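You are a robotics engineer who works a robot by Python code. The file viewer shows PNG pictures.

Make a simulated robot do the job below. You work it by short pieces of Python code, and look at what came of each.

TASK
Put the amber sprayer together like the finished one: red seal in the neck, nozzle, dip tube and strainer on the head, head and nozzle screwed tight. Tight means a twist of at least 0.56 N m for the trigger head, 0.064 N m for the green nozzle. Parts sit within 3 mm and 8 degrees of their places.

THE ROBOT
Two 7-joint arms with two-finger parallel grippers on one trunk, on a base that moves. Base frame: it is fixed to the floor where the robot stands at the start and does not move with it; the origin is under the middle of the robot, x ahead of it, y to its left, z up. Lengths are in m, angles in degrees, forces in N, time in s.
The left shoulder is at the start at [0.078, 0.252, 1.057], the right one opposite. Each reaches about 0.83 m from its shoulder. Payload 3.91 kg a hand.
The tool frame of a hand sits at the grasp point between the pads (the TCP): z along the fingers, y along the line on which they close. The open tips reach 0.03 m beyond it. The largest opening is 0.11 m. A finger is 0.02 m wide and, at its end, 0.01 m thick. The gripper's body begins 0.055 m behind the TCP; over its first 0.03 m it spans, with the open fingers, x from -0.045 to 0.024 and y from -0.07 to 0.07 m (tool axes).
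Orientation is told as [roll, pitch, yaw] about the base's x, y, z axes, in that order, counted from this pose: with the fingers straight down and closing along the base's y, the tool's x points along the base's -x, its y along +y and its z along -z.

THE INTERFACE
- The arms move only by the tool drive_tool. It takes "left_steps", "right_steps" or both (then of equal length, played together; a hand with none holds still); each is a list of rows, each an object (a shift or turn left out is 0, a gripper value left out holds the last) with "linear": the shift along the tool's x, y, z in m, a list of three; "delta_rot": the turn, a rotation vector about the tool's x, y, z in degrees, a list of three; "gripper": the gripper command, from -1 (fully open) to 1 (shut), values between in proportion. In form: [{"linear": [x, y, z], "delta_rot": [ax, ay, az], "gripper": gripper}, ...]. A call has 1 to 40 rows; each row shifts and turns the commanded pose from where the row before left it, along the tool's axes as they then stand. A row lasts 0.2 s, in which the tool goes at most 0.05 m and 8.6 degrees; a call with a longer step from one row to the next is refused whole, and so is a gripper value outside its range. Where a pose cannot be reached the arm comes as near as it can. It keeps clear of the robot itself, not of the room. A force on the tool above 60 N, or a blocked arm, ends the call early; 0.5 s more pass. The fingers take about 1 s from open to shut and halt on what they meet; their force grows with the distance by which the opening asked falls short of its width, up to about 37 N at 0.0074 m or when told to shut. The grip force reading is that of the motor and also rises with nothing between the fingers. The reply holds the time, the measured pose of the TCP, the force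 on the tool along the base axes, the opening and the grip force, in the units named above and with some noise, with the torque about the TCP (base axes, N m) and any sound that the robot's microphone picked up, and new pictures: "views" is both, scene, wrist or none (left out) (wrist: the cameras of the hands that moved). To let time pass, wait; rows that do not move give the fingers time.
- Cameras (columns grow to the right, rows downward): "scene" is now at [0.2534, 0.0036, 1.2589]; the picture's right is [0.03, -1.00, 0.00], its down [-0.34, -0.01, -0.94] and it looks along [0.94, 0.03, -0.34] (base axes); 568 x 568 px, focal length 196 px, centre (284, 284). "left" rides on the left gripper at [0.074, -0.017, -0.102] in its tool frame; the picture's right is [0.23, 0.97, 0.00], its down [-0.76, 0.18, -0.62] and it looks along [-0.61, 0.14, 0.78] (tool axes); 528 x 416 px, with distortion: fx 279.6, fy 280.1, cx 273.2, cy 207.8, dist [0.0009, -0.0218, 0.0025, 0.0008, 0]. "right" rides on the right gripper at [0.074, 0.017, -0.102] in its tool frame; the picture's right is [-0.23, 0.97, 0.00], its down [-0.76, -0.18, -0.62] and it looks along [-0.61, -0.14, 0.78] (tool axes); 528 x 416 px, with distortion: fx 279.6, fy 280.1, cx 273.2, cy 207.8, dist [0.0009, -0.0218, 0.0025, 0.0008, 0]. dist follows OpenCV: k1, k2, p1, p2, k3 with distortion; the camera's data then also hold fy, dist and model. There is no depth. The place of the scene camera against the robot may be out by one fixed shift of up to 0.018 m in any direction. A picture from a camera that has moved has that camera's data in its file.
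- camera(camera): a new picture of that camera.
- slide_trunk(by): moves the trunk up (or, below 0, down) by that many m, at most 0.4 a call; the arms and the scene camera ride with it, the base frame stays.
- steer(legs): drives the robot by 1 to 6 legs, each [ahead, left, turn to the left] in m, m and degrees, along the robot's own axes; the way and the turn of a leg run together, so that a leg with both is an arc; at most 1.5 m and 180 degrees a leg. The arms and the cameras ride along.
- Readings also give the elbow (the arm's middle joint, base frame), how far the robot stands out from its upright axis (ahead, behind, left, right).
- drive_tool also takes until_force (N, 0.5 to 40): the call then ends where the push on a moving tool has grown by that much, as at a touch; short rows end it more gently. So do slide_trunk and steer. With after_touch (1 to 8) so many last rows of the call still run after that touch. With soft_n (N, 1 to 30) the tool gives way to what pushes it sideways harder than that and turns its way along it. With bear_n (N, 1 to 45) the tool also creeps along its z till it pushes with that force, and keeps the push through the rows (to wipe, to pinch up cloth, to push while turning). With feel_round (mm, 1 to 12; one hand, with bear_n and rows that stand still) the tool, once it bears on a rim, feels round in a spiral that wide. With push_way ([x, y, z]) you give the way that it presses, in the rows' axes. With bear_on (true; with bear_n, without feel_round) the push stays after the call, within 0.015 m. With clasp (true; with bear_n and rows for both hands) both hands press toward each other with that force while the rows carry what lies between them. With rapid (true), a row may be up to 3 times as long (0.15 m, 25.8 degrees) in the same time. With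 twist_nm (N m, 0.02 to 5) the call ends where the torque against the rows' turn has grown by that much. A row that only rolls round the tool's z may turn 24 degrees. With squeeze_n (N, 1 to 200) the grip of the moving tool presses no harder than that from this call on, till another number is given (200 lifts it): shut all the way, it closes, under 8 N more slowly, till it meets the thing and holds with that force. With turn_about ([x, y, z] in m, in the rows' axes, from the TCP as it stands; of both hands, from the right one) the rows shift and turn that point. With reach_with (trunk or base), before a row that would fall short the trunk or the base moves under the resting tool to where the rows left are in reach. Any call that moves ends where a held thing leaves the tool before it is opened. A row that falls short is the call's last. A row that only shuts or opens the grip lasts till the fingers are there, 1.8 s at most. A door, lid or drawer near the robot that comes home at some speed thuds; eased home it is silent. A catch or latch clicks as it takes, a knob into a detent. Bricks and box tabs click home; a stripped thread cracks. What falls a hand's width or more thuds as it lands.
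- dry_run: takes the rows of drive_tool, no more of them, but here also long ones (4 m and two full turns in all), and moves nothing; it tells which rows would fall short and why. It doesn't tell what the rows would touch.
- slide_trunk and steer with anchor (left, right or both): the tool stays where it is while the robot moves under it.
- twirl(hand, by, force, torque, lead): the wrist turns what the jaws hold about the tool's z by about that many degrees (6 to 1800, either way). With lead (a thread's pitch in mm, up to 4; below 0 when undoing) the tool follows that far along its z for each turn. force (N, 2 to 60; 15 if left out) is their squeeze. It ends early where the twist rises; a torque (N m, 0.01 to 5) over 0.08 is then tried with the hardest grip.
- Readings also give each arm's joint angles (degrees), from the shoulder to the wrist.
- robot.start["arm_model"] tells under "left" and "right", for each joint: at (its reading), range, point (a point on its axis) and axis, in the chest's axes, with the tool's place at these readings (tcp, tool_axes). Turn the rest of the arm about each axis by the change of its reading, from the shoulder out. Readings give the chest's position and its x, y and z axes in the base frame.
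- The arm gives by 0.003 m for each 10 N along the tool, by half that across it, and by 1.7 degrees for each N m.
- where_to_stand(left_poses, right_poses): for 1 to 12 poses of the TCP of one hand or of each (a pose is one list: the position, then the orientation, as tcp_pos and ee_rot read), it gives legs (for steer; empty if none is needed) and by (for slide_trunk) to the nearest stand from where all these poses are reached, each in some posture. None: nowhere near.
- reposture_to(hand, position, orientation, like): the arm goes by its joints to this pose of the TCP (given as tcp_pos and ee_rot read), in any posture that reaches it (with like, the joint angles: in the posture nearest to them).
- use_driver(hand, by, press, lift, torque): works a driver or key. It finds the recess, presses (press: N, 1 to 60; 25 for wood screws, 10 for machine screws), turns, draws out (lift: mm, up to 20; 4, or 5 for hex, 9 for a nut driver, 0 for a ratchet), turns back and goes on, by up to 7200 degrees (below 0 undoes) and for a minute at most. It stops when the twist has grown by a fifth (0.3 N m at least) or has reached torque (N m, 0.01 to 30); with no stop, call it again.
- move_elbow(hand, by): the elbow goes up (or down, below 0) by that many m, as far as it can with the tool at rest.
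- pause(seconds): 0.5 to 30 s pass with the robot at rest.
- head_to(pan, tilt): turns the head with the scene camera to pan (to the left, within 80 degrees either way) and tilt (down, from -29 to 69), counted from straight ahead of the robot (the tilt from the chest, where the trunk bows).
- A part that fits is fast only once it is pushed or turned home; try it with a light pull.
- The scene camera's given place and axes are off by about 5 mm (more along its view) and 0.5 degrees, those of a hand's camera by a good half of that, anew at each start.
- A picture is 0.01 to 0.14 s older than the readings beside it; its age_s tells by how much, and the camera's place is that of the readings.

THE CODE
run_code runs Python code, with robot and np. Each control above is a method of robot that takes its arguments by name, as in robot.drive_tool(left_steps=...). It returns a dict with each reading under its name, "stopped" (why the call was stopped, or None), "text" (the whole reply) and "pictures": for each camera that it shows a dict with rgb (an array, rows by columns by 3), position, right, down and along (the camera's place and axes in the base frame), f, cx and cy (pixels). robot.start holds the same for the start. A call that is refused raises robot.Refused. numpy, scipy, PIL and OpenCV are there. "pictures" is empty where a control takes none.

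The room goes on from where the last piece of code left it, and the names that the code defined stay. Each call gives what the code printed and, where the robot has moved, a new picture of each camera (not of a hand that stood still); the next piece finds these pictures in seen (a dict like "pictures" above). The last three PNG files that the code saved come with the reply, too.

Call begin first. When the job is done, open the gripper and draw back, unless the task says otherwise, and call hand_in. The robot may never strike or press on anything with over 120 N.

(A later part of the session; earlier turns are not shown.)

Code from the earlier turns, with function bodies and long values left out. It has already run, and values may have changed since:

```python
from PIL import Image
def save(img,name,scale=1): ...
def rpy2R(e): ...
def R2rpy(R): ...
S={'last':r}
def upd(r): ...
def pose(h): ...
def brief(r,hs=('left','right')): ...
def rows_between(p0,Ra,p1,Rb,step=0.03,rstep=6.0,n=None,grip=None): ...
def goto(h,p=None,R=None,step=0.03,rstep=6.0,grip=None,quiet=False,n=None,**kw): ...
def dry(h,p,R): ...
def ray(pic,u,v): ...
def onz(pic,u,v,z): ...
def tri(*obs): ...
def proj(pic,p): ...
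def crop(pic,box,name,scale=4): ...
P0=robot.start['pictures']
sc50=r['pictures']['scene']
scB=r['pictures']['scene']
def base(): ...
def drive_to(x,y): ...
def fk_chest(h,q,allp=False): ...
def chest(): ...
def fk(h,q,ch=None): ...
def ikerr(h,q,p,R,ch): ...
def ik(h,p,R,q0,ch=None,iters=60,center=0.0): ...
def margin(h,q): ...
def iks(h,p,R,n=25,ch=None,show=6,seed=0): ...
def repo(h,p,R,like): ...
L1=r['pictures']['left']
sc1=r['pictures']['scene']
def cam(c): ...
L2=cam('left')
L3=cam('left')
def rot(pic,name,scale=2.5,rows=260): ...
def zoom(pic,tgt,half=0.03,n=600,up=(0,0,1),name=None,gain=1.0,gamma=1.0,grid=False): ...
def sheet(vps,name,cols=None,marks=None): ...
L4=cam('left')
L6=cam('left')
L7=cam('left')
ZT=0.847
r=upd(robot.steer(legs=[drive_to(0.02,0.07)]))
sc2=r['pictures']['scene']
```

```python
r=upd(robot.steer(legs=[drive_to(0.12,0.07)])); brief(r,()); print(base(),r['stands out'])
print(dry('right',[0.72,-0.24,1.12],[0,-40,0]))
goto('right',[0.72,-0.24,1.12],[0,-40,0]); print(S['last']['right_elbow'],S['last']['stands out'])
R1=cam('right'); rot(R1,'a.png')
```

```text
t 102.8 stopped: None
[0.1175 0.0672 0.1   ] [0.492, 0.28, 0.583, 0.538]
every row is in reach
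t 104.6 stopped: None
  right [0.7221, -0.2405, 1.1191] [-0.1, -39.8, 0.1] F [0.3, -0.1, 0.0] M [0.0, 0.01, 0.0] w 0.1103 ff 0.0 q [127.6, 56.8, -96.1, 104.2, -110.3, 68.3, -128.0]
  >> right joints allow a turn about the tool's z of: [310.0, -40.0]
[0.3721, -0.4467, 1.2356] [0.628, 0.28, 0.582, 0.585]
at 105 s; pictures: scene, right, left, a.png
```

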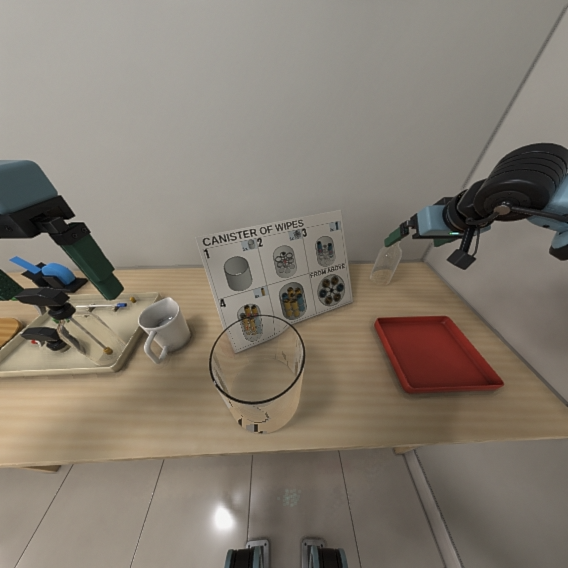

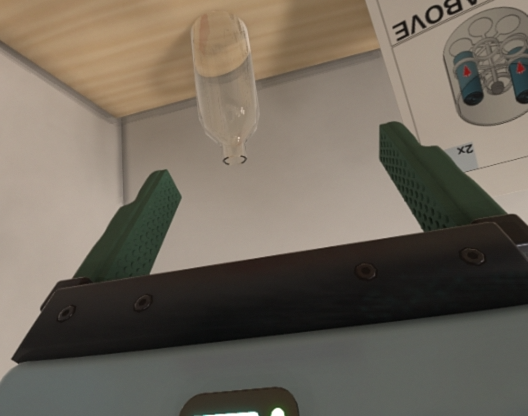

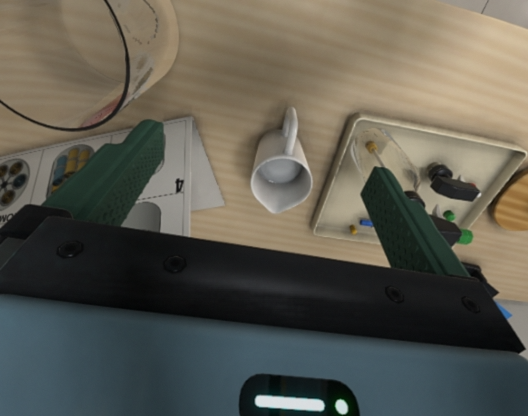

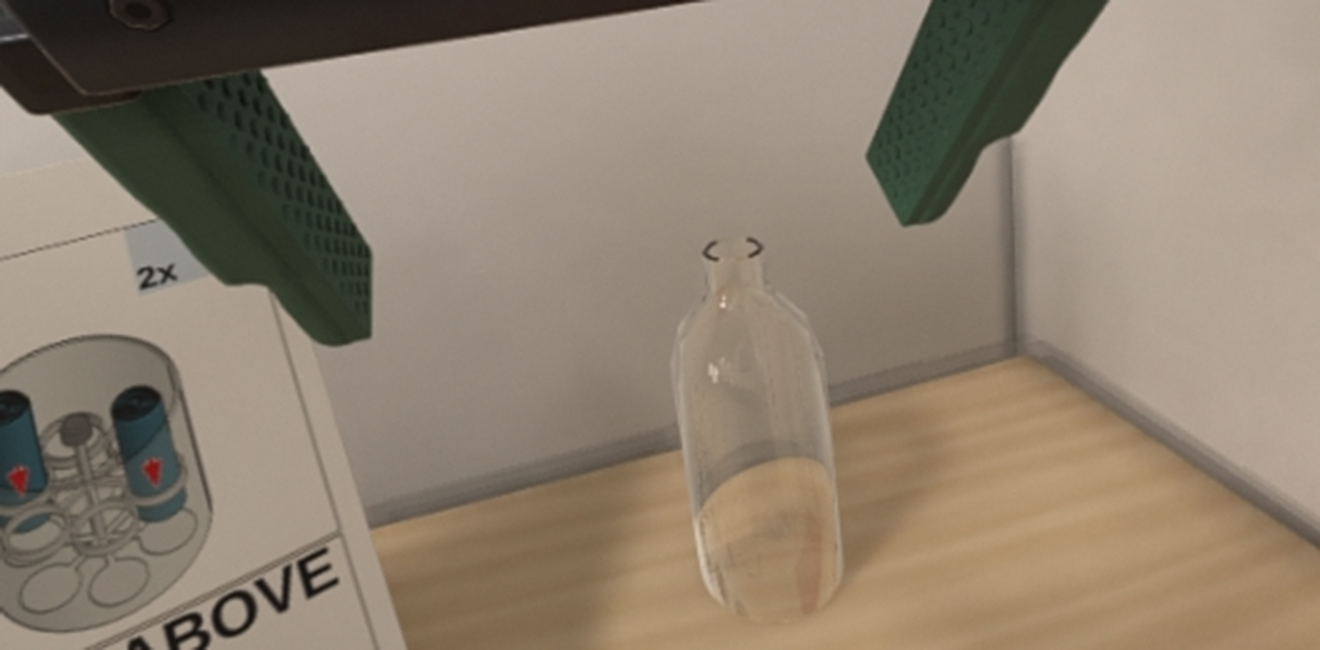

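```python
print(dry('left',[0.76,0.28,1.25],[0,-15,0]))
goto('left',[0.76,0.28,1.25],[0,-15,0])
L8=cam('left'); rot(L8,'a.png')
print(tri((R1,234.5,160),(sc2,384,226)), tri((R1,234.5,160),(P0['scene'],380,283.5)))
```

```text
every row is in reach
t 107.0 stopped: None
  left [0.7607, 0.2789, 1.2493] [-0.1, -14.6, -0.1] F [-0.1, -1.1, 0.0] M [0.06, 0.02, 0.02] w 0.11 ff 0.1 q [135.7, 22.1, -89.3, 54.1, -85.1, 98.6, -147.6]
  >> left joints allow a turn about the tool's z of: [20.0, -320.0]
(array([ 0.8855, -0.3002,  1.0286]), [0.003430621689867613, 0.0034306216898677675]) (array([ 0.8649, -0.2931,  1.0375]), [0.003462171345581414, 0.0034621713455813413])
at 107 s; pictures: scene, left, a.png
```

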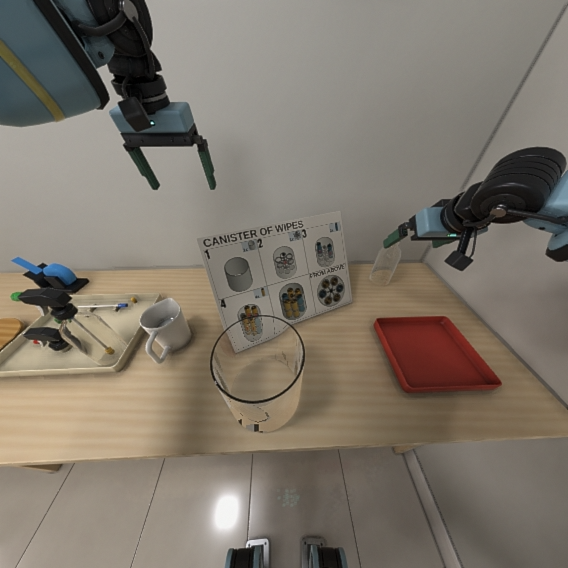

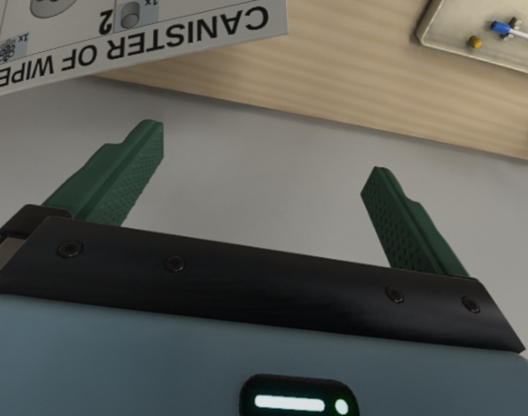

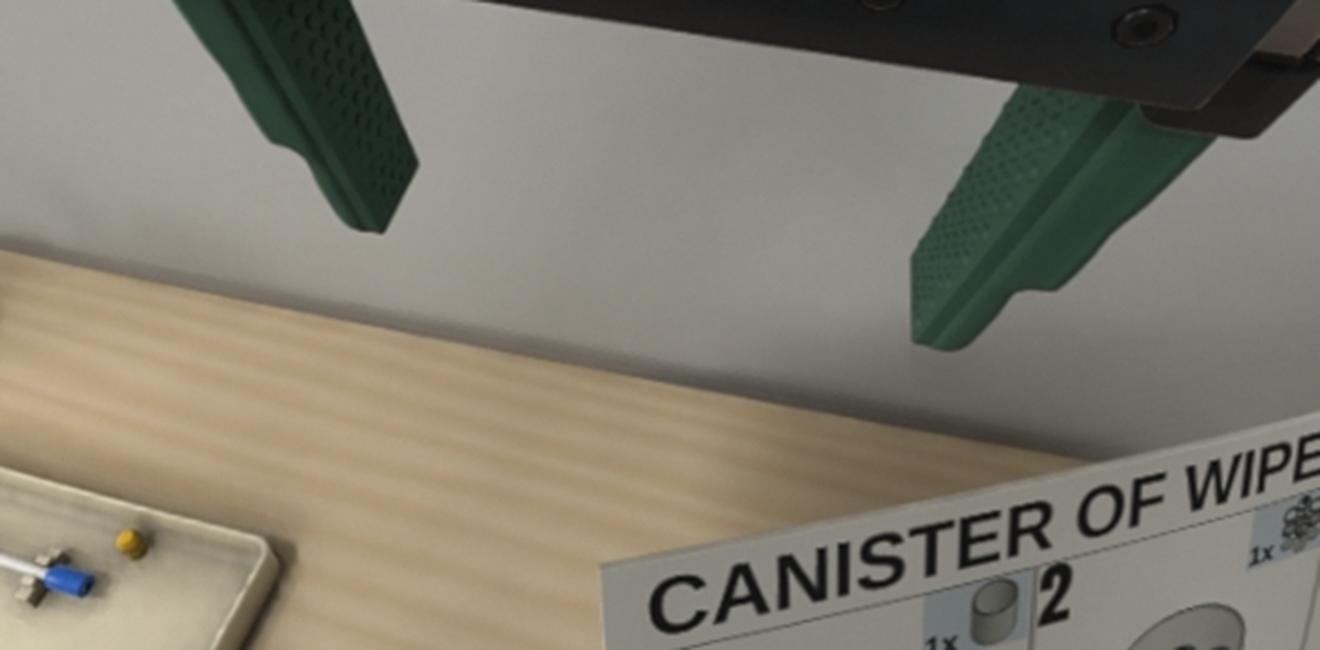

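```python
goto('left',[0.48,0.34,1.22],[0,0,0],quiet=True)
r=upd(robot.move_elbow(hand='right',by=-0.08)); brief(r,('right',)); print(r['right_elbow'],r['stands out'])
q=S['last']['right_joint angles']
for p,e in (([0.78,-0.28,1.03],[0,-55,-8]),([0.80,-0.295,0.975],[0,-65,-8]),([0.895,-0.305,0.945],[0,-65,-8])):
    q,er,pts=ik('right',np.array(p),rpy2R(e),q); print(np.round(q),round(er,4),pts[3],pts[5])
```

```text
t 110.8 stopped: None
  right [0.7217, -0.2406, 1.1189] [0.0, -39.7, 0.0] F [0.3, -0.3, 0.8] M [-0.01, 0.04, 0.03] w 0.1103 ff 0.0 q [101.9, 54.2, -63.3, 104.2, -119.7, 81.9, -134.6]
[0.3856, -0.4376, 1.163] [0.628, 0.28, 0.588, 0.584]
[  89.   54.  -67.   98. -147.   62. -122.] 0.0 [ 0.3754 -0.4368  1.1134] [ 0.6259 -0.2583  1.139 ]
[  81.   53.  -69.   93. -164.   48. -109.] 0.0167 [ 0.3675 -0.4321  1.0817] [ 0.6294 -0.2709  1.0555]
[  86.   37.  -71.   59. -162.   32. -118.] 0.0 [ 0.4304 -0.3607  1.0746] [ 0.7245 -0.281   1.0253]
at 111 s; pictures: scene, left
```

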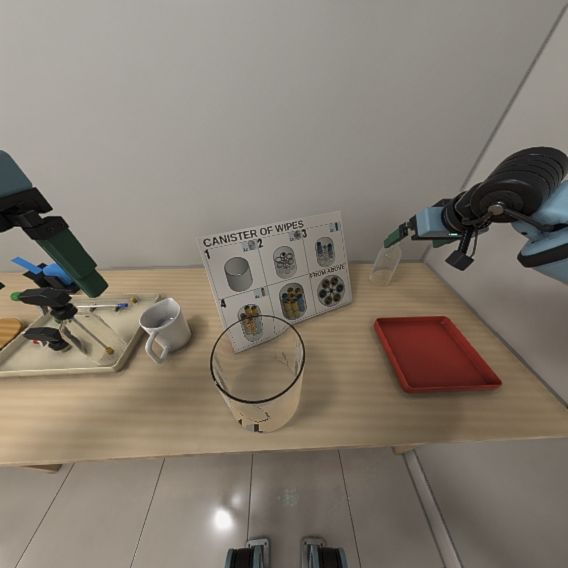

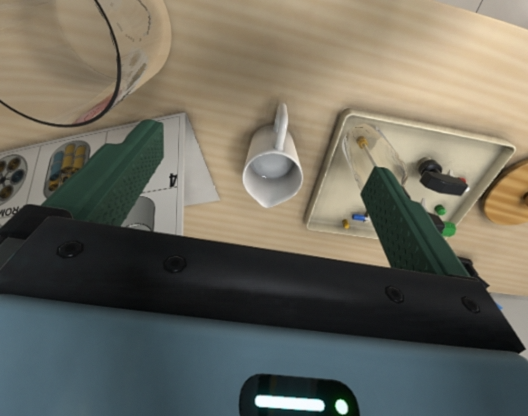

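```python
r=upd(robot.move_elbow(hand='right',by=0.05))
q=S['last']['right_joint angles']
for p,e in (([0.79,-0.30,1.02],[0,-55,0]),([0.81,-0.305,0.975],[0,-62,0]),([0.885,-0.305,0.945],[0,-62,0])):
    q,er,pts=ik('right',np.array(p),rpy2R(e),q); print(np.round(q),round(er,4),pts[3],pts[5])
print(dry('right',[0.79,-0.30,1.02],[0,-55,0]))
goto('right',[0.79,-0.30,1.02],[0,-55,0],step=0.02); print(S['last']['right_elbow'],S['last']['stands out'])
R2=cam('right'); rot(R2,'a.png')
```

```text
[ 102.   58.  -88.   94. -138.   44. -124.] 0.0 [ 0.3675 -0.452   1.1594] [ 0.6344 -0.3     1.129 ]
[  94.   56.  -86.   88. -156.   35. -113.] 0.0 [ 0.3731 -0.4422  1.1276] [ 0.6422 -0.305   1.0642]
[  95.   41.  -90.   61. -148.   23. -120.] 0.0 [ 0.4296 -0.3814  1.1161] [ 0.7172 -0.305   1.0342]
every row is in reach
t 113.9 stopped: None
  right [0.7903, -0.2993, 1.02] [0.0, -55.2, -0.1] F [0.1, 0.5, 0.2] M [-0.04, 0.0, 0.03] w 0.1103 ff 0.0 q [103.6, 59.2, -86.4, 94.5, -136.7, 45.2, -125.6]
  >> right joints allow a turn about the tool's z of: [350.0, -80.0]
[0.3659, -0.4571, 1.1498] [0.7, 0.28, 0.587, 0.591]
at 114 s; pictures: scene, right, a.png
```

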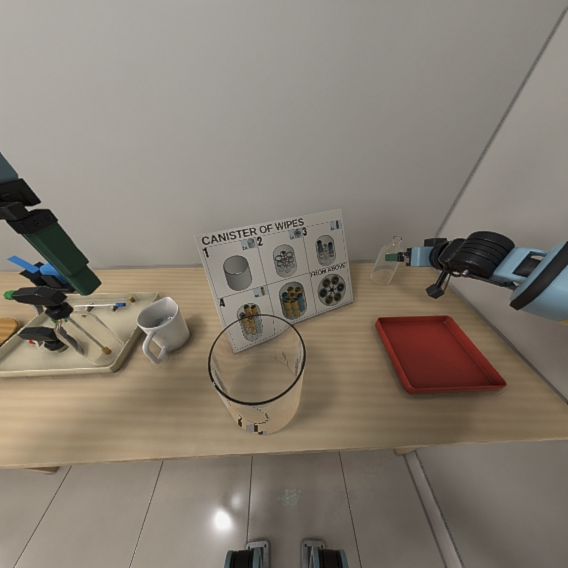

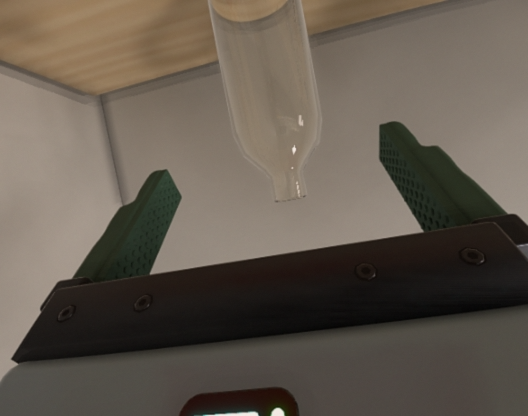

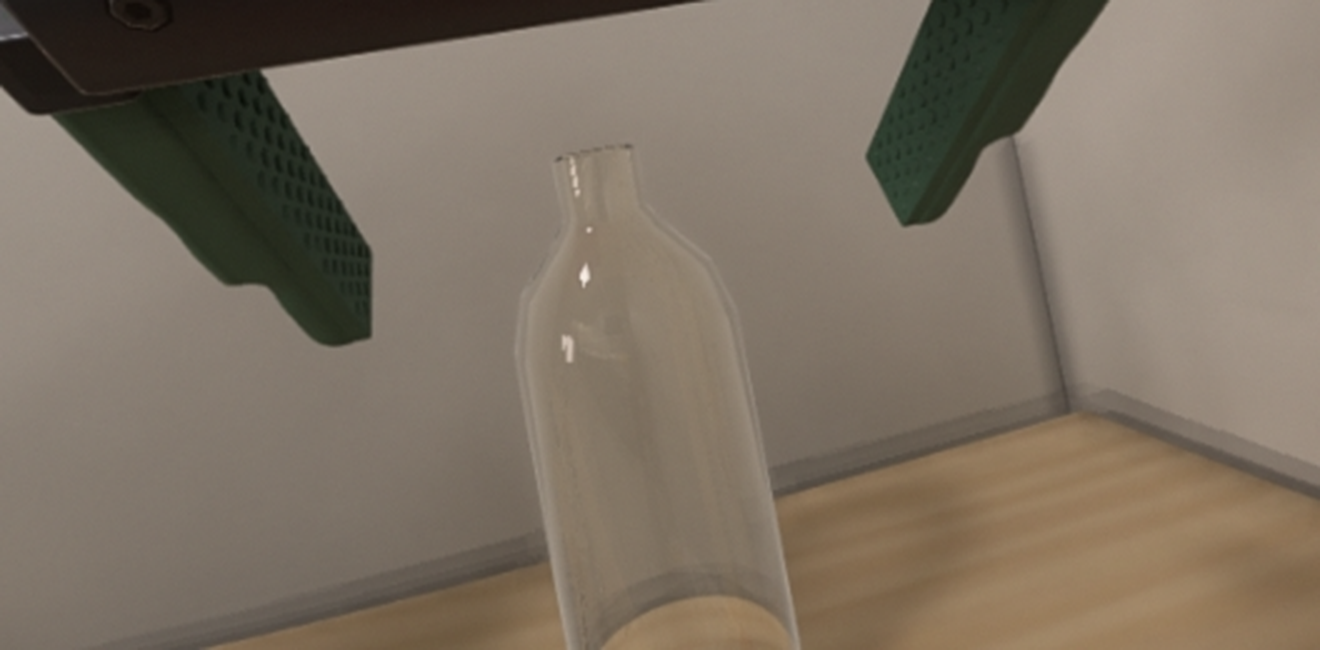

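```python
pb,e=tri((R1,234.5,160),(R2,290,198.7));print(pb,e)
v1=zoom(R1,pb-[0,0,0.08],0.11,700);v2=zoom(R2,pb-[0,0,0.06],0.11,700)
sheet([v1,v2],'a.png',marks=[pb,[pb[0],pb[1],0.847]]); print(v1['mmpp'],v2['mmpp'])
```

```text
[ 0.889  -0.3018  1.0237] [0.0007929833293536535, 0.0007929833293539079]
0.3142857142857143 0.3142857142857143
at 114 s; pictures: a.png
```

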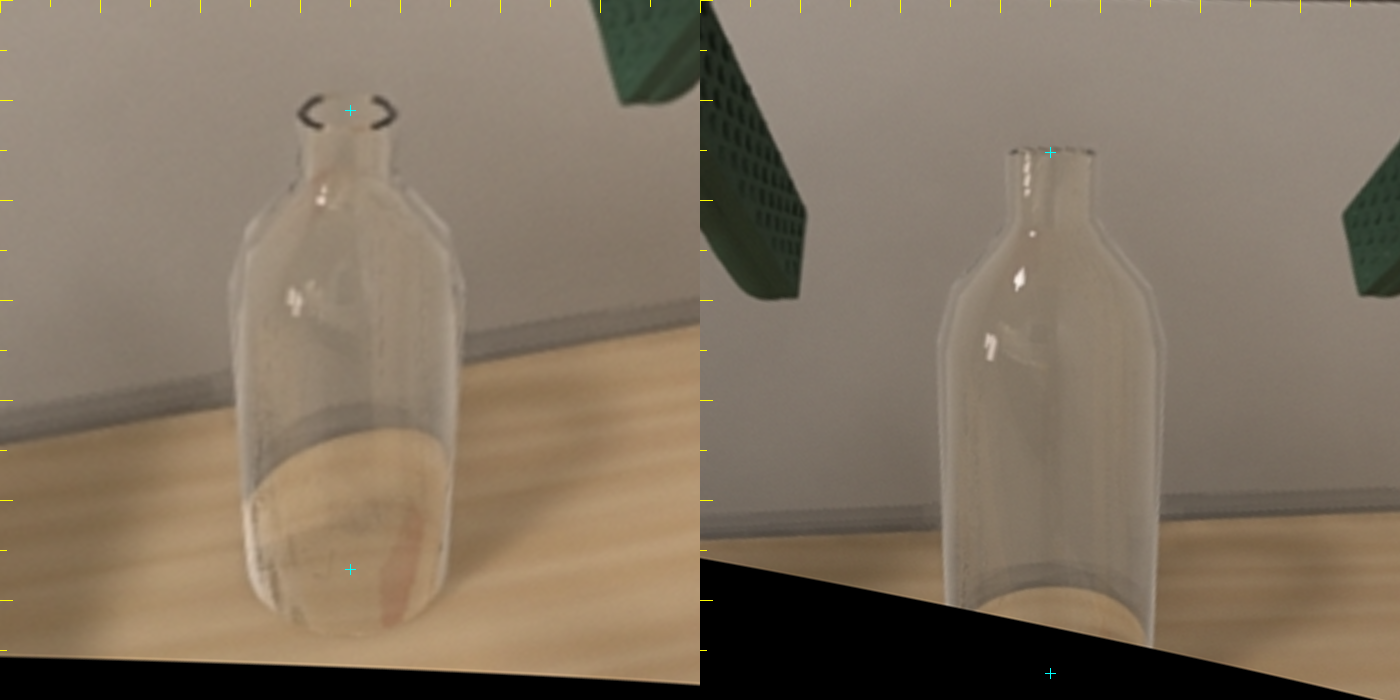

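```python
goto('right',[0.815,-0.302,0.965],[0,-63,0],step=0.02,quiet=True)
goto('right',[0.883,-0.302,0.938],[0,-63,0],step=0.01,until_force=3)
R3=cam('right'); rot(R3,'a.png')
```

```text
t 118.4 stopped: None
  right [0.8826, -0.3033, 0.9371] [-0.1, -62.8, 0.3] F [0.6, 0.1, 0.0] M [-0.01, 0.0, 0.02] w 0.1103 ff 0.1 q [94.7, 42.3, -87.5, 63.4, -150.9, 24.0, -118.9]
  >> right joints allow a turn about the tool's z of: [360.0, -90.0]
at 118 s; pictures: scene, right, a.png
```

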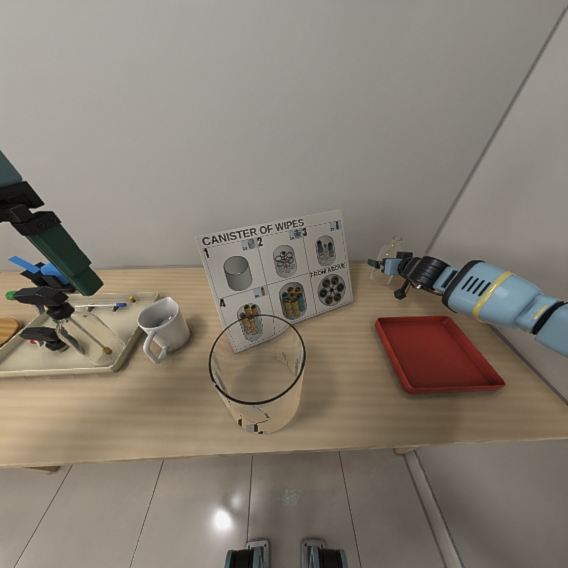

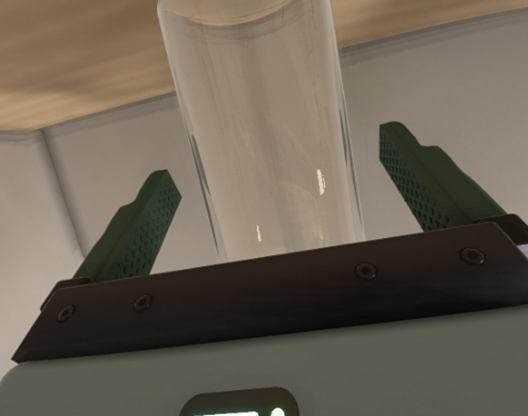

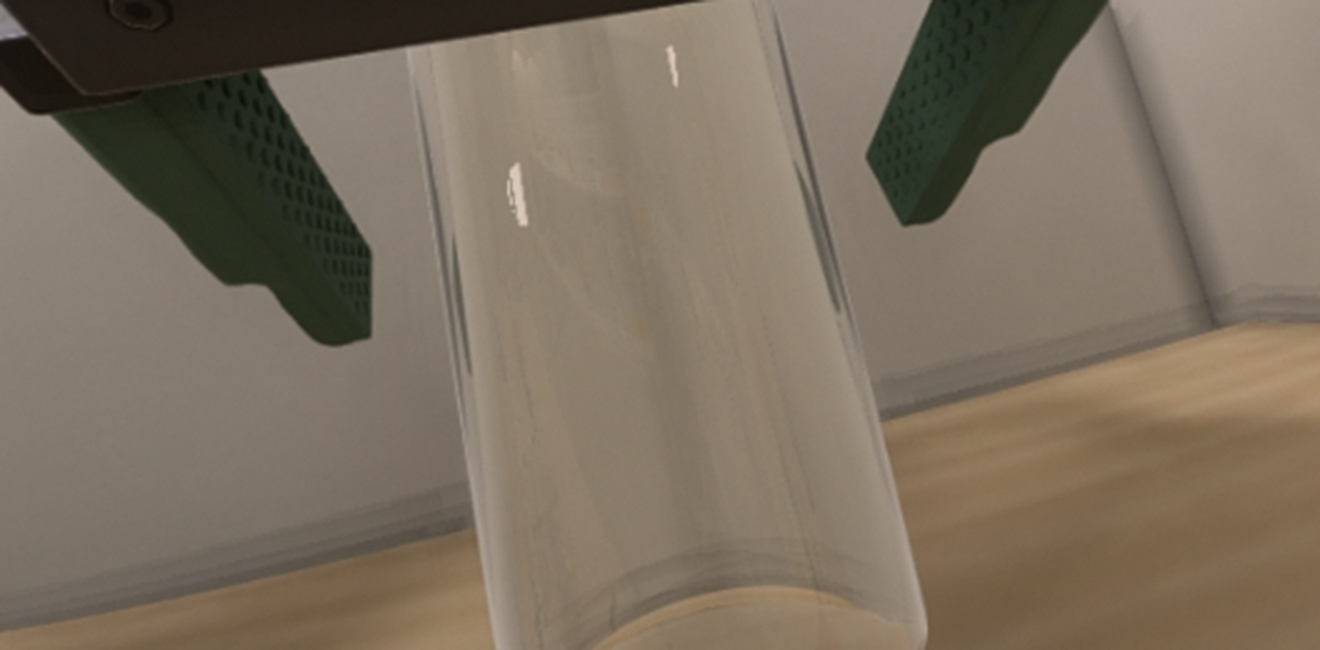

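```python
def grip(h,g,n=1,**kw):
    r=upd(robot.drive_tool(**{h+'_steps':[{'gripper':g}]+[{}]*n},**kw)); brief(r,(h,)); return r
def gw(w): return float(np.clip(1-2*w/0.11,-1,1))
def rel(h,d,step=0.02,**kw):
    p,R=pose(h); d=np.array(d,float); n=int(max(1,np.ceil(np.linalg.norm(d)/step)))
    rows=[{'linear':(R.T@d/n).tolist()}]*n
    quiet=kw.pop('quiet',False)
    r=upd(robot.drive_tool(**{h+'_steps':rows},**kw))
    if not quiet: brief(r,(h,))
    return r
def still(t=0.6,hs=('left','right')):
    r=upd(robot.pause(seconds=t)); 
    if hs: brief(r,hs)
    return r
grip('right',1,n=3,squeeze_n=22)
zb_grasp=pose('right')[0][2]
rel('right',[0,0,0.05],step=0.01)
still(1,('right',))
```

```text
t 120.8 stopped: None
  right [0.8826, -0.3032, 0.9376] [0.0, -62.8, -0.2] F [0.7, 0.3, 0.1] M [-0.02, 0.0, 0.01] w 0.0714 ff 22.1 q [94.6, 42.2, -87.2, 63.5, -151.5, 24.5, -118.4]
  >> right joints allow a turn about the tool's z of: [360.0, -90.0]
t 122.2 stopped: None
  right [0.8829, -0.3032, 0.9864] [-0.1, -62.8, -0.1] F [0.3, 0.8, -2.2] M [0.0, 0.03, 0.0] w 0.0714 ff 21.9 q [100.3, 44.7, -88.8, 68.1, -144.3, 28.6, -123.1]
  >> right joints allow a turn about the tool's z of: [360.0, -100.0]
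t 123.2 stopped: None
  right [0.8833, -0.3029, 0.9861] [0.0, -62.8, -0.2] F [0.3, 0.2, -2.0] M [-0.01, 0.03, 0.03] w 0.0714 ff 22.1 q [100.3, 44.7, -88.8, 68.1, -144.4, 28.5, -123.0]
at 123 s; pictures: scene, right
```

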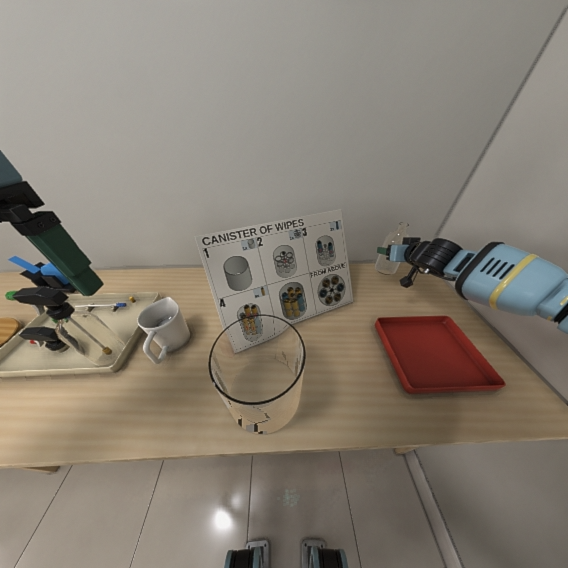

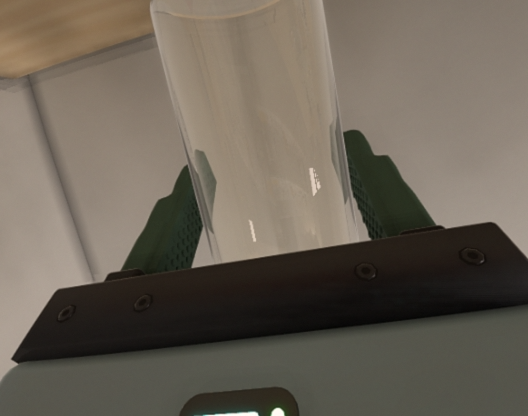

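```python
print(dry('right',[0.86,-0.28,1.19],[0,-63,0]))
goto('right',[0.86,-0.28,1.19],[0,-63,0],step=0.02); print(S['last']['stands out'])
r=upd(robot.steer(legs=[[-0.5,0.03,0]])); brief(r,('right',)); print(base())
```

```text
every row is in reach
t 125.7 stopped: None
  right [0.8581, -0.2797, 1.1887] [0.0, -63.1, 0.2] F [0.8, -0.4, -1.8] M [-0.01, 0.05, 0.01] w 0.0714 ff 22.2 q [121.7, 47.9, -87.8, 78.2, -123.7, 47.5, -137.2]
  >> right joints allow a turn about the tool's z of: [350.0, -40.0]
[0.77, 0.28, 0.587, 0.545]
t 129.0 stopped: None
  right [0.3503, -0.2525, 1.1905] [0.1, -63.3, 0.1] F [0.6, 0.2, -2.8] M [0.02, 0.05, -0.03] w 0.0714 ff 22.1 q [121.7, 47.9, -87.8, 78.2, -123.8, 47.4, -137.2]
[-0.3857  0.0994 -0.2   ]
at 129 s; pictures: scene, right, left
```

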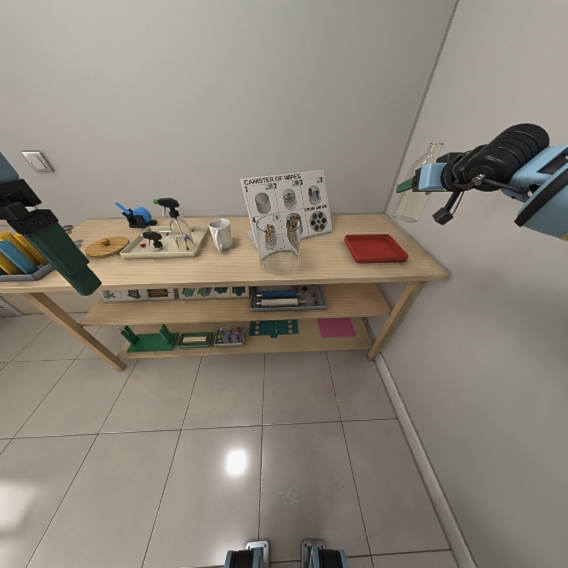

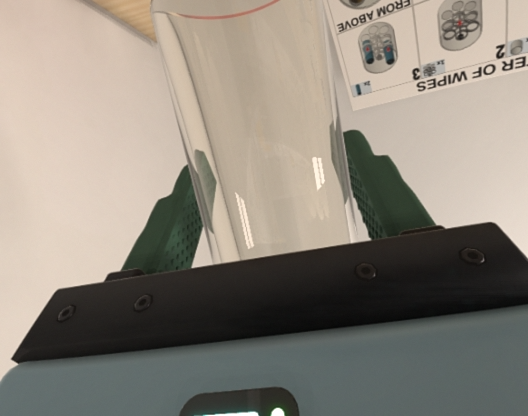

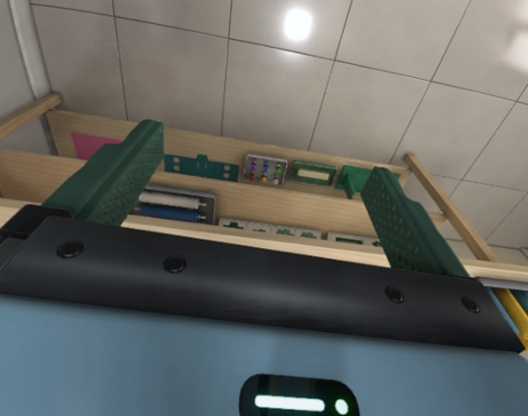

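```python
r=upd(robot.steer(legs=[drive_to(-0.385,0.64)])); print(base())
def chest_at(x,y):
    c,C=chest(); b=base(); return (c+np.array([x-b[0],y-b[1],0]),C)
q=S['last']['right_joint angles']
ch=chest_at(-0.02,0.64)
for yaw in (20,35,50,65):
    print(yaw); iks('right',[0.445,0.68,0.938],[0,-63,yaw],ch=ch,show=3,n=15)
```

```text
[-0.3858  0.6474 -0.4   ]
20
  m26 [ 54.  11. -64. 118. -14. -79.  51.] elbow [0.21 0.35 0.9 ]
35
  m24 [ 60.  20. -67. 120.   2. -66.  47.] elbow [0.24 0.3  0.93]
50
  m25 [ 67.  27. -70. 119.  18. -50.  38.] elbow [0.26 0.26 0.97]
  m4 [  29.   -9.  -25.  119. -160.   71.  156.] elbow [0.1  0.45 0.86]
65
  m30 [ 80.  32. -80. 114.  40. -32.  25.] elbow [0.28 0.23 1.02]
  m18 [  88.   33.  -90.  114. -146.   28. -143.] elbow [0.3  0.23 1.06]
  m17 [  39.    4.  -29.  114. -138.   69.  155.] elbow [0.15 0.38 0.87]
at 134 s; pictures: scene, right, left
```

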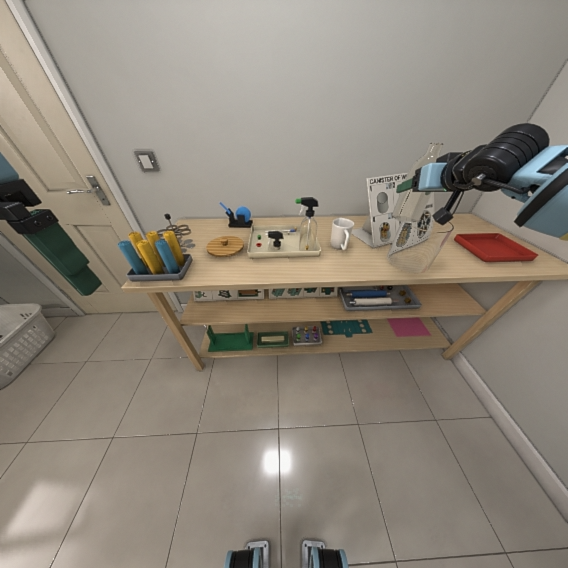

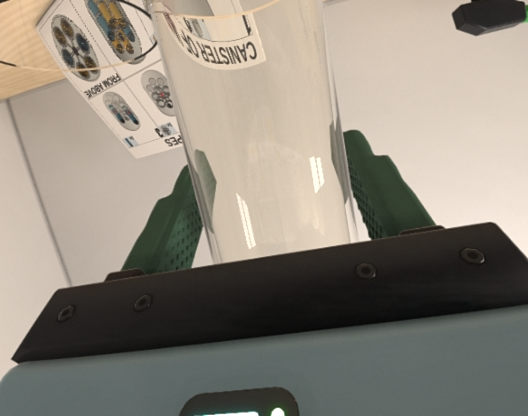

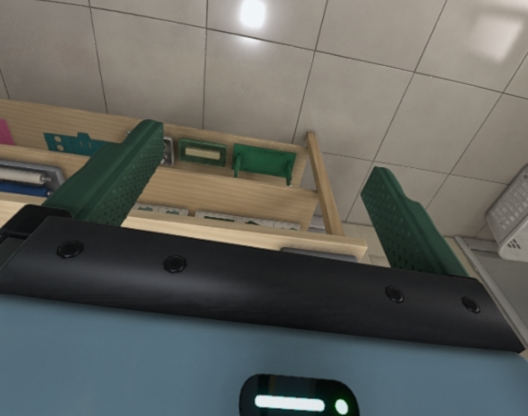

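```python
print(dry('right',[0.2,0.60,1.08],[0,-63,50]))
goto('right',[0.2,0.60,1.08],[0,-63,50],quiet=True)
print(dry('right',[0.064,0.687,1.02],[0,-63,70]))
goto('right',[0.064,0.687,1.02],[0,-63,70]); print(S['last']['right_elbow'],S['last']['stands out'])
```

```text
every row is in reach
every row is in reach
t 139.2 stopped: None
  right [0.0655, 0.6859, 1.0196] [-0.5, -62.8, 70.1] F [-0.1, -0.6, -1.9] M [0.01, 0.02, 0.0] w 0.0714 ff 22.3 q [102.9, 35.1, -93.0, 119.9, -131.5, 28.0, -145.5]
  >> right joints allow a turn about the tool's z of: [340.0, -70.0]
[-0.0482, 0.225, 1.1269] [0.504, 0.28, 0.587, 0.481]
at 139 s; pictures: scene, right
```

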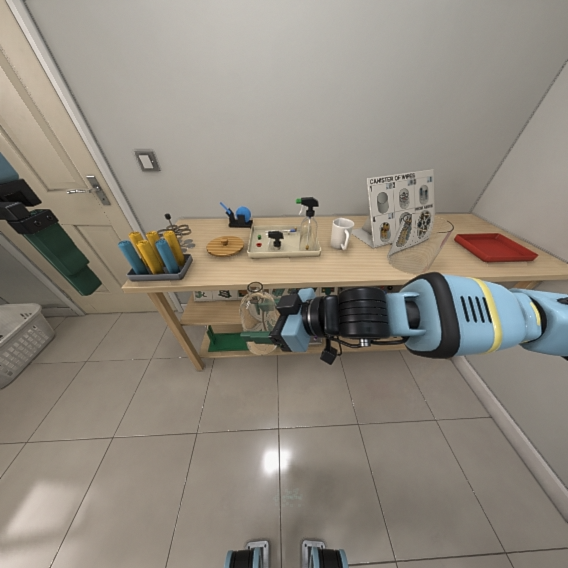

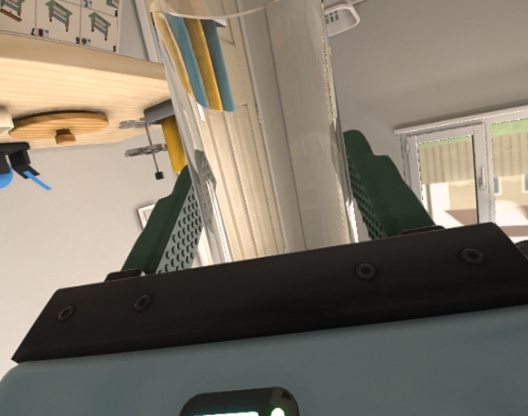

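```python
r=upd(robot.steer(legs=[drive_to(-0.385,0.71)])); 
r=upd(robot.steer(legs=[drive_to(0.0,0.71)])); brief(r); print(base(),r['right_elbow'])
r=upd(robot.head_to(pan=0,tilt=50)); brief(r,()); save(r['pictures']['scene']['rgb'],'a.png',2)
```

```text
t 143.6 stopped: None
  left [0.361, 0.9838, 1.2186] [0.3, -0.5, -0.1] F [0.4, 0.1, -0.5] M [0.0, 0.02, 0.0] w 0.11 ff 0.1 q [145.5, 58.4, -85.3, 117.4, -58.4, 110.0, -114.6]
  right [0.4523, 0.7528, 1.0189] [-0.4, -62.9, 70.0] F [0.8, -0.2, -2.6] M [-0.04, 0.03, 0.04] w 0.0714 ff 21.8 q [102.9, 35.1, -93.0, 119.8, -131.4, 28.0, -145.5]
[-0.0001  0.7107 -0.2   ] [0.337, 0.2945, 1.1278]
t 144.7 stopped: None
at 145 s; pictures: scene, right, left, a.png
```

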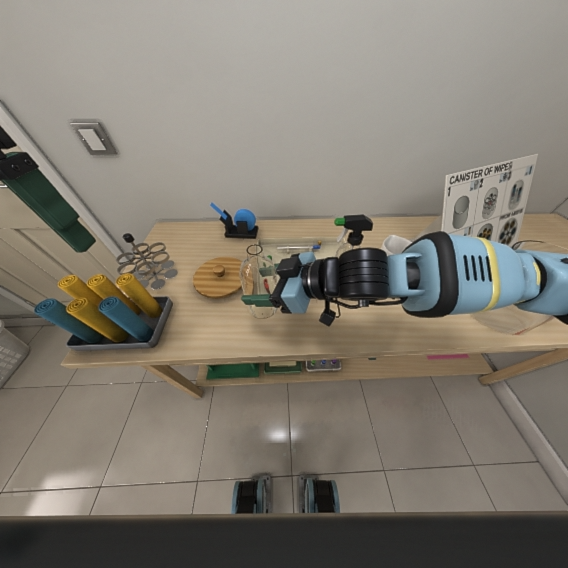

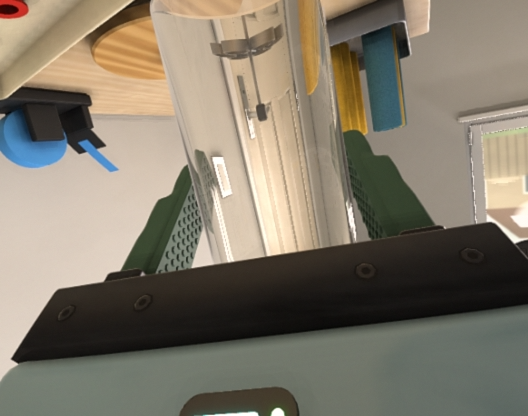

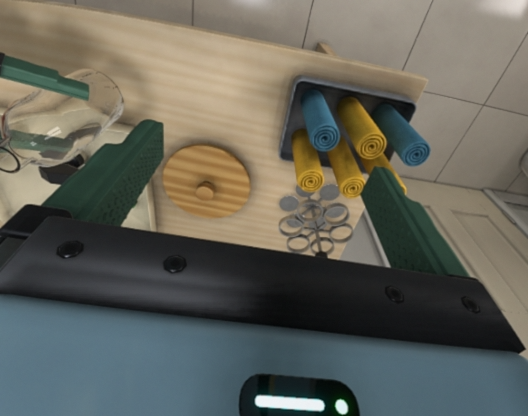

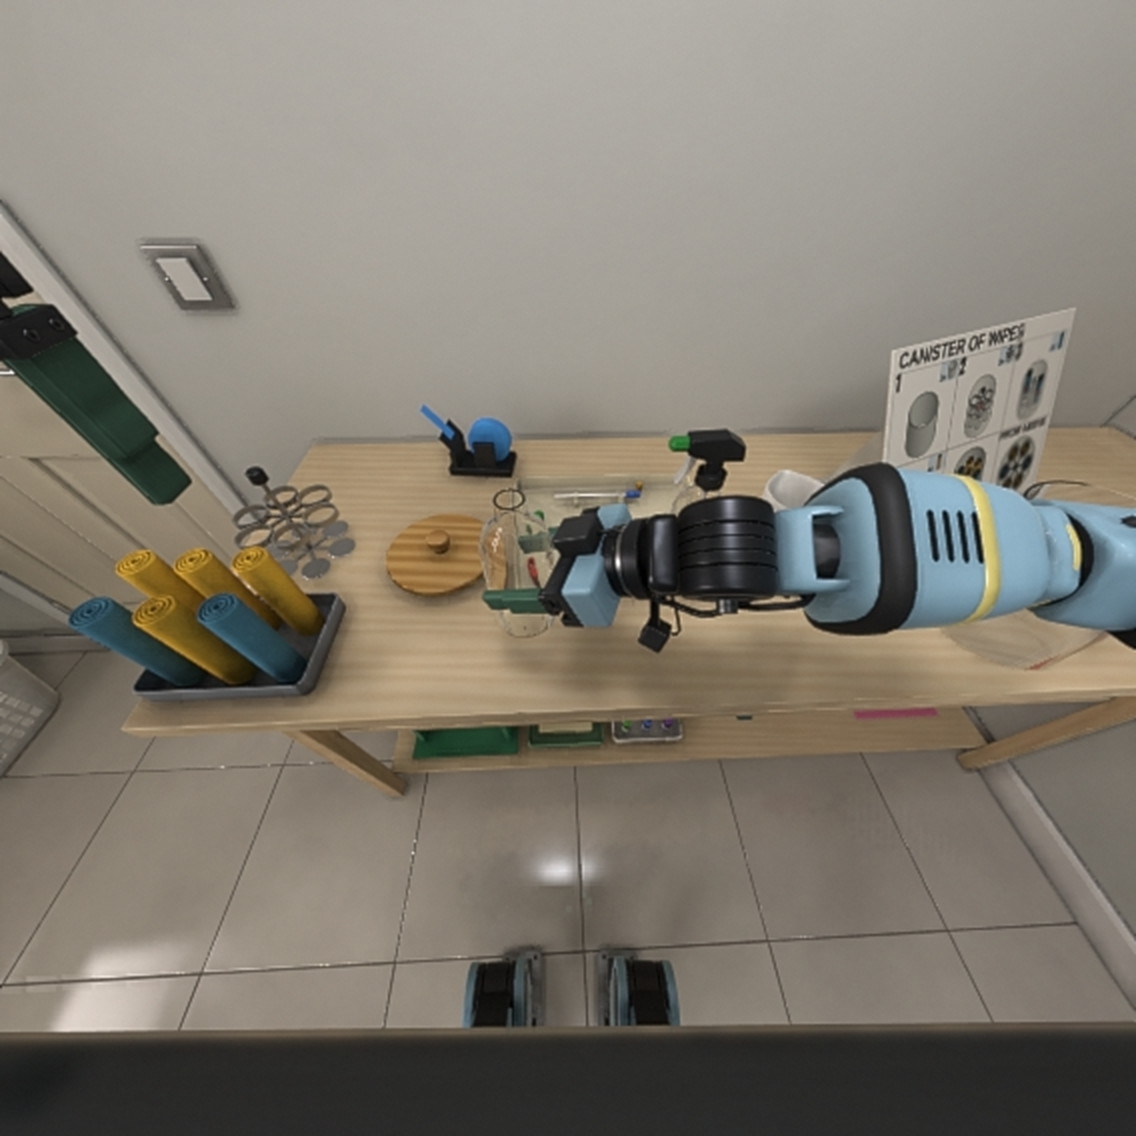

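```python
goto('right',[0.445,0.75,0.952],[0,-62.8,70],step=0.015)
still(0.6,('right',))
rel('right',[0,0,-0.025],step=0.002,until_force=2.5)
still(0.8,('right',))
```

```text
t 146.2 stopped: None
  right [0.4441, 0.7503, 0.951] [-0.5, -62.8, 70.2] F [0.4, 0.1, -2.5] M [0.0, 0.02, 0.01] w 0.0714 ff 22.1 q [92.3, 35.2, -93.3, 117.5, -141.7, 25.6, -146.0]
  >> right joints allow a turn about the tool's z of: [310.0, -50.0]
t 146.8 stopped: None
  right [0.4442, 0.7504, 0.9514] [-0.5, -62.8, 70.1] F [0.1, -0.2, -2.5] M [0.01, -0.01, 0.0] w 0.0714 ff 21.8 q [92.4, 35.1, -93.3, 117.5, -141.6, 25.6, -146.0]
t 149.3 stopped: stopped in row 10 (right hand): the force on the tool changed by as much as was asked; the commanded pose now lies on the row's line, as far along as the tool got
  right [0.4442, 0.7501, 0.9374] [-0.4, -62.9, 70.1] F [0.0, -0.2, -0.3] M [0.02, 0.06, -0.01] w 0.0714 ff 22.7 q [90.5, 34.8, -93.6, 116.1, -143.0, 24.4, -146.6]
  >> right joints allow a turn about the tool's z of: [300.0, -50.0]
  >> stopped in row 10 (right hand): the force on the tool changed by as much as was asked; the commanded pose now lies on the row's line, as far along as the tool got
t 150.1 stopped: None
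  right [0.4442, 0.7501, 0.9374] [-0.3, -62.9, 70.1] F [-0.1, 0.2, 1.1] M [0.05, 0.01, 0.02] w 0.0714 ff 21.3 q [90.5, 34.8, -93.6, 116.1, -143.0, 24.4, -146.5]
at 150 s; pictures: scene, right
```

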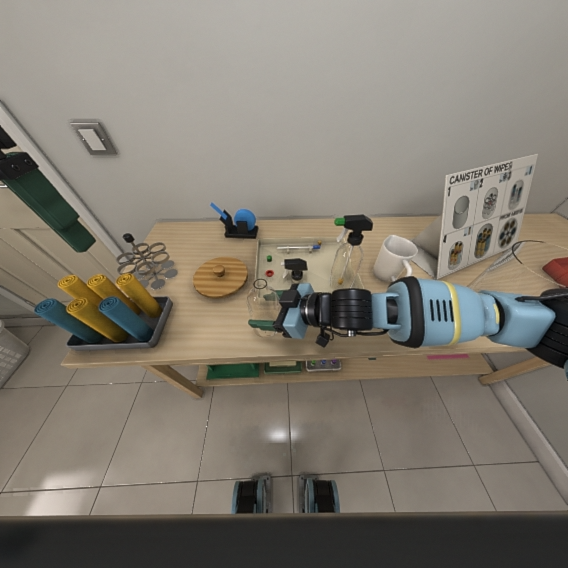

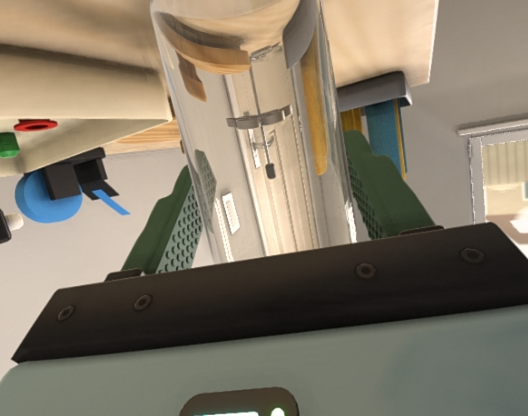

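```python
grip('right',-1,n=1)
p,R=pose('right')
goto('right',p-0.075*R[:,2],step=0.015,quiet=True)
goto('right',[0.405,0.645,1.045],[0,-52,70],step=0.015)
for i in range(5):
    P=cam('right'); print(P['position'],P['along'],P['right'])
R4=P; rot(R4,'a.png')
```

```text
t 151.0 stopped: None
  right [0.4442, 0.7501, 0.9374] [-0.3, -62.9, 70.1] F [0.3, -0.2, 0.1] M [0.0, 0.0, 0.03] w 0.1096 ff 0.1 q [90.5, 34.8, -93.6, 116.1, -143.0, 24.4, -146.5]
  >> right joints allow a turn about the tool's z of: [300.0, -50.0]
t 154.2 stopped: None
  right [0.4043, 0.6457, 1.0443] [0.0, -52.1, 70.2] F [-0.6, -0.8, 0.0] M [0.01, -0.01, 0.01] w 0.1096 ff 0.1 q [119.7, 53.2, -102.7, 134.0, -106.6, 31.4, -160.6]
  >> right joints allow a turn about the tool's z of: [340.0, -80.0]
[0.3468 0.533  1.0483] [ 0.4684  0.8836 -0.0033] [-0.8688  0.4612  0.1799]
[0.3468 0.533  1.0483] [ 0.4684  0.8836 -0.0033] [-0.8688  0.4612  0.1799]
[0.3468 0.533  1.0483] [ 0.4684  0.8836 -0.0033] [-0.8688  0.4612  0.1799]
[0.3468 0.533  1.0483] [ 0.4684  0.8836 -0.0033] [-0.8688  0.4612  0.1799]
[0.3468 0.533  1.0483] [ 0.4684  0.8836 -0.0033] [-0.8688  0.4612  0.1799]
at 154 s; pictures: scene, right, a.png
```

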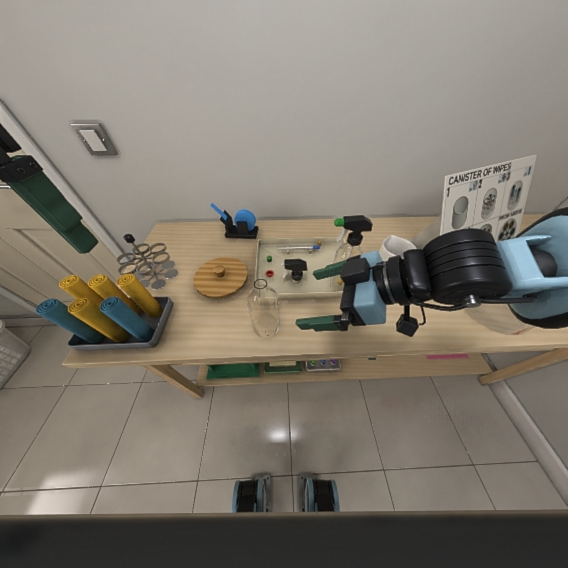

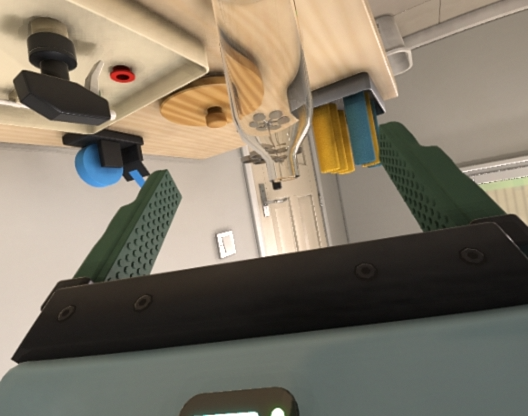

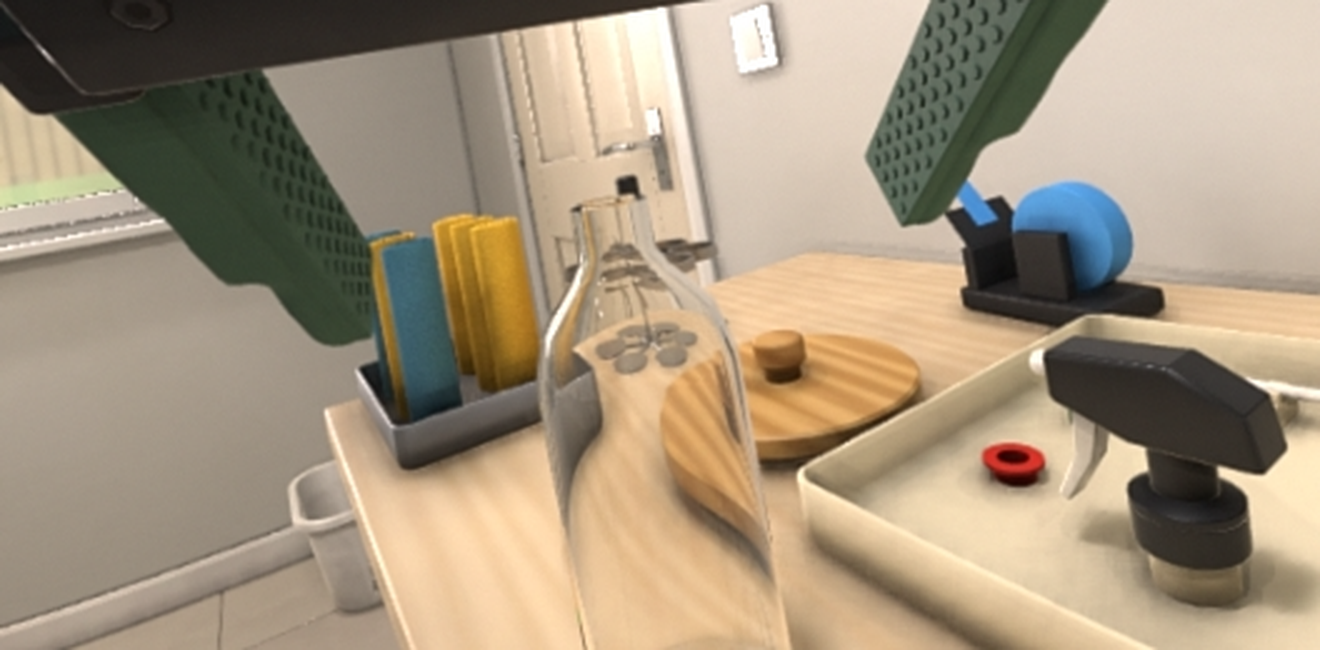

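```python
VL=[L1,L2,L3,L4,L6]
def look(h,store=None):
    upd(robot.pause(seconds=0.5)); P=cam(h); P['tcp']=pose(h)
    if store is not None: store.append(P)
    return P
goto('left',[0.58,0.83,1.12],[0,0,0],quiet=True)
plan=[([0.62,0.78,1.01],[0,0,0]),([0.625,0.77,1.0],[0,0,45]),([0.62,0.77,1.0],[0,0,90]),([0.61,0.77,1.0],[0,0,135]),([0.61,0.76,1.0],[0,0,180]),([0.62,0.77,1.0],[0,0,225]),([0.62,0.78,1.0],[0,0,265])]
for p,e in plan:
    r=goto('left',p,e,quiet=True,rstep=8); look('left',VL); print(r['stopped'],r['left_tcp_pos'],r['left_ee_rot'],r['left_joint angles'])
Image.fromarray(np.vstack([np.hstack([v['rgb'][:260] for v in VL[5:8]]),np.hstack([v['rgb'][:260] for v in VL[8:11]]),np.hstack([VL[11]['rgb'][:260]]*3)])).save('a.png')
```

```text
None [0.6208, 0.7787, 1.0127] [-0.2, -0.1, 0.4] [117.4, 8.0, -96.7, 54.2, -82.2, 88.0, -133.8]
None [0.6245, 0.7709, 0.9981] [-0.1, 0.0, 45.3] [116.4, 5.6, -97.8, 50.8, -82.0, 86.8, -90.0]
None [0.6209, 0.77, 1.0017] [0.1, 0.0, 90.2] [118.5, 6.1, -101.0, 52.9, -78.8, 85.7, -44.1]
None [0.6103, 0.7704, 0.9997] [0.0, 0.0, 134.7] [119.5, 8.0, -102.4, 57.8, -77.8, 84.2, 3.2]
None [0.6109, 0.7602, 1.0] [0.0, 0.0, -180.0] [120.5, 5.9, -105.4, 56.0, -74.8, 82.8, 48.2]
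None [0.6181, 0.7697, 0.999] [0.1, 0.0, -134.7] [121.0, 5.9, -107.6, 53.8, -72.9, 82.0, 90.8]
None [0.6199, 0.7795, 0.9976] [0.1, -0.1, -94.8] [123.0, 6.6, -111.8, 54.8, -69.2, 79.9, 129.5]
at 171 s; pictures: scene, left, a.png
```

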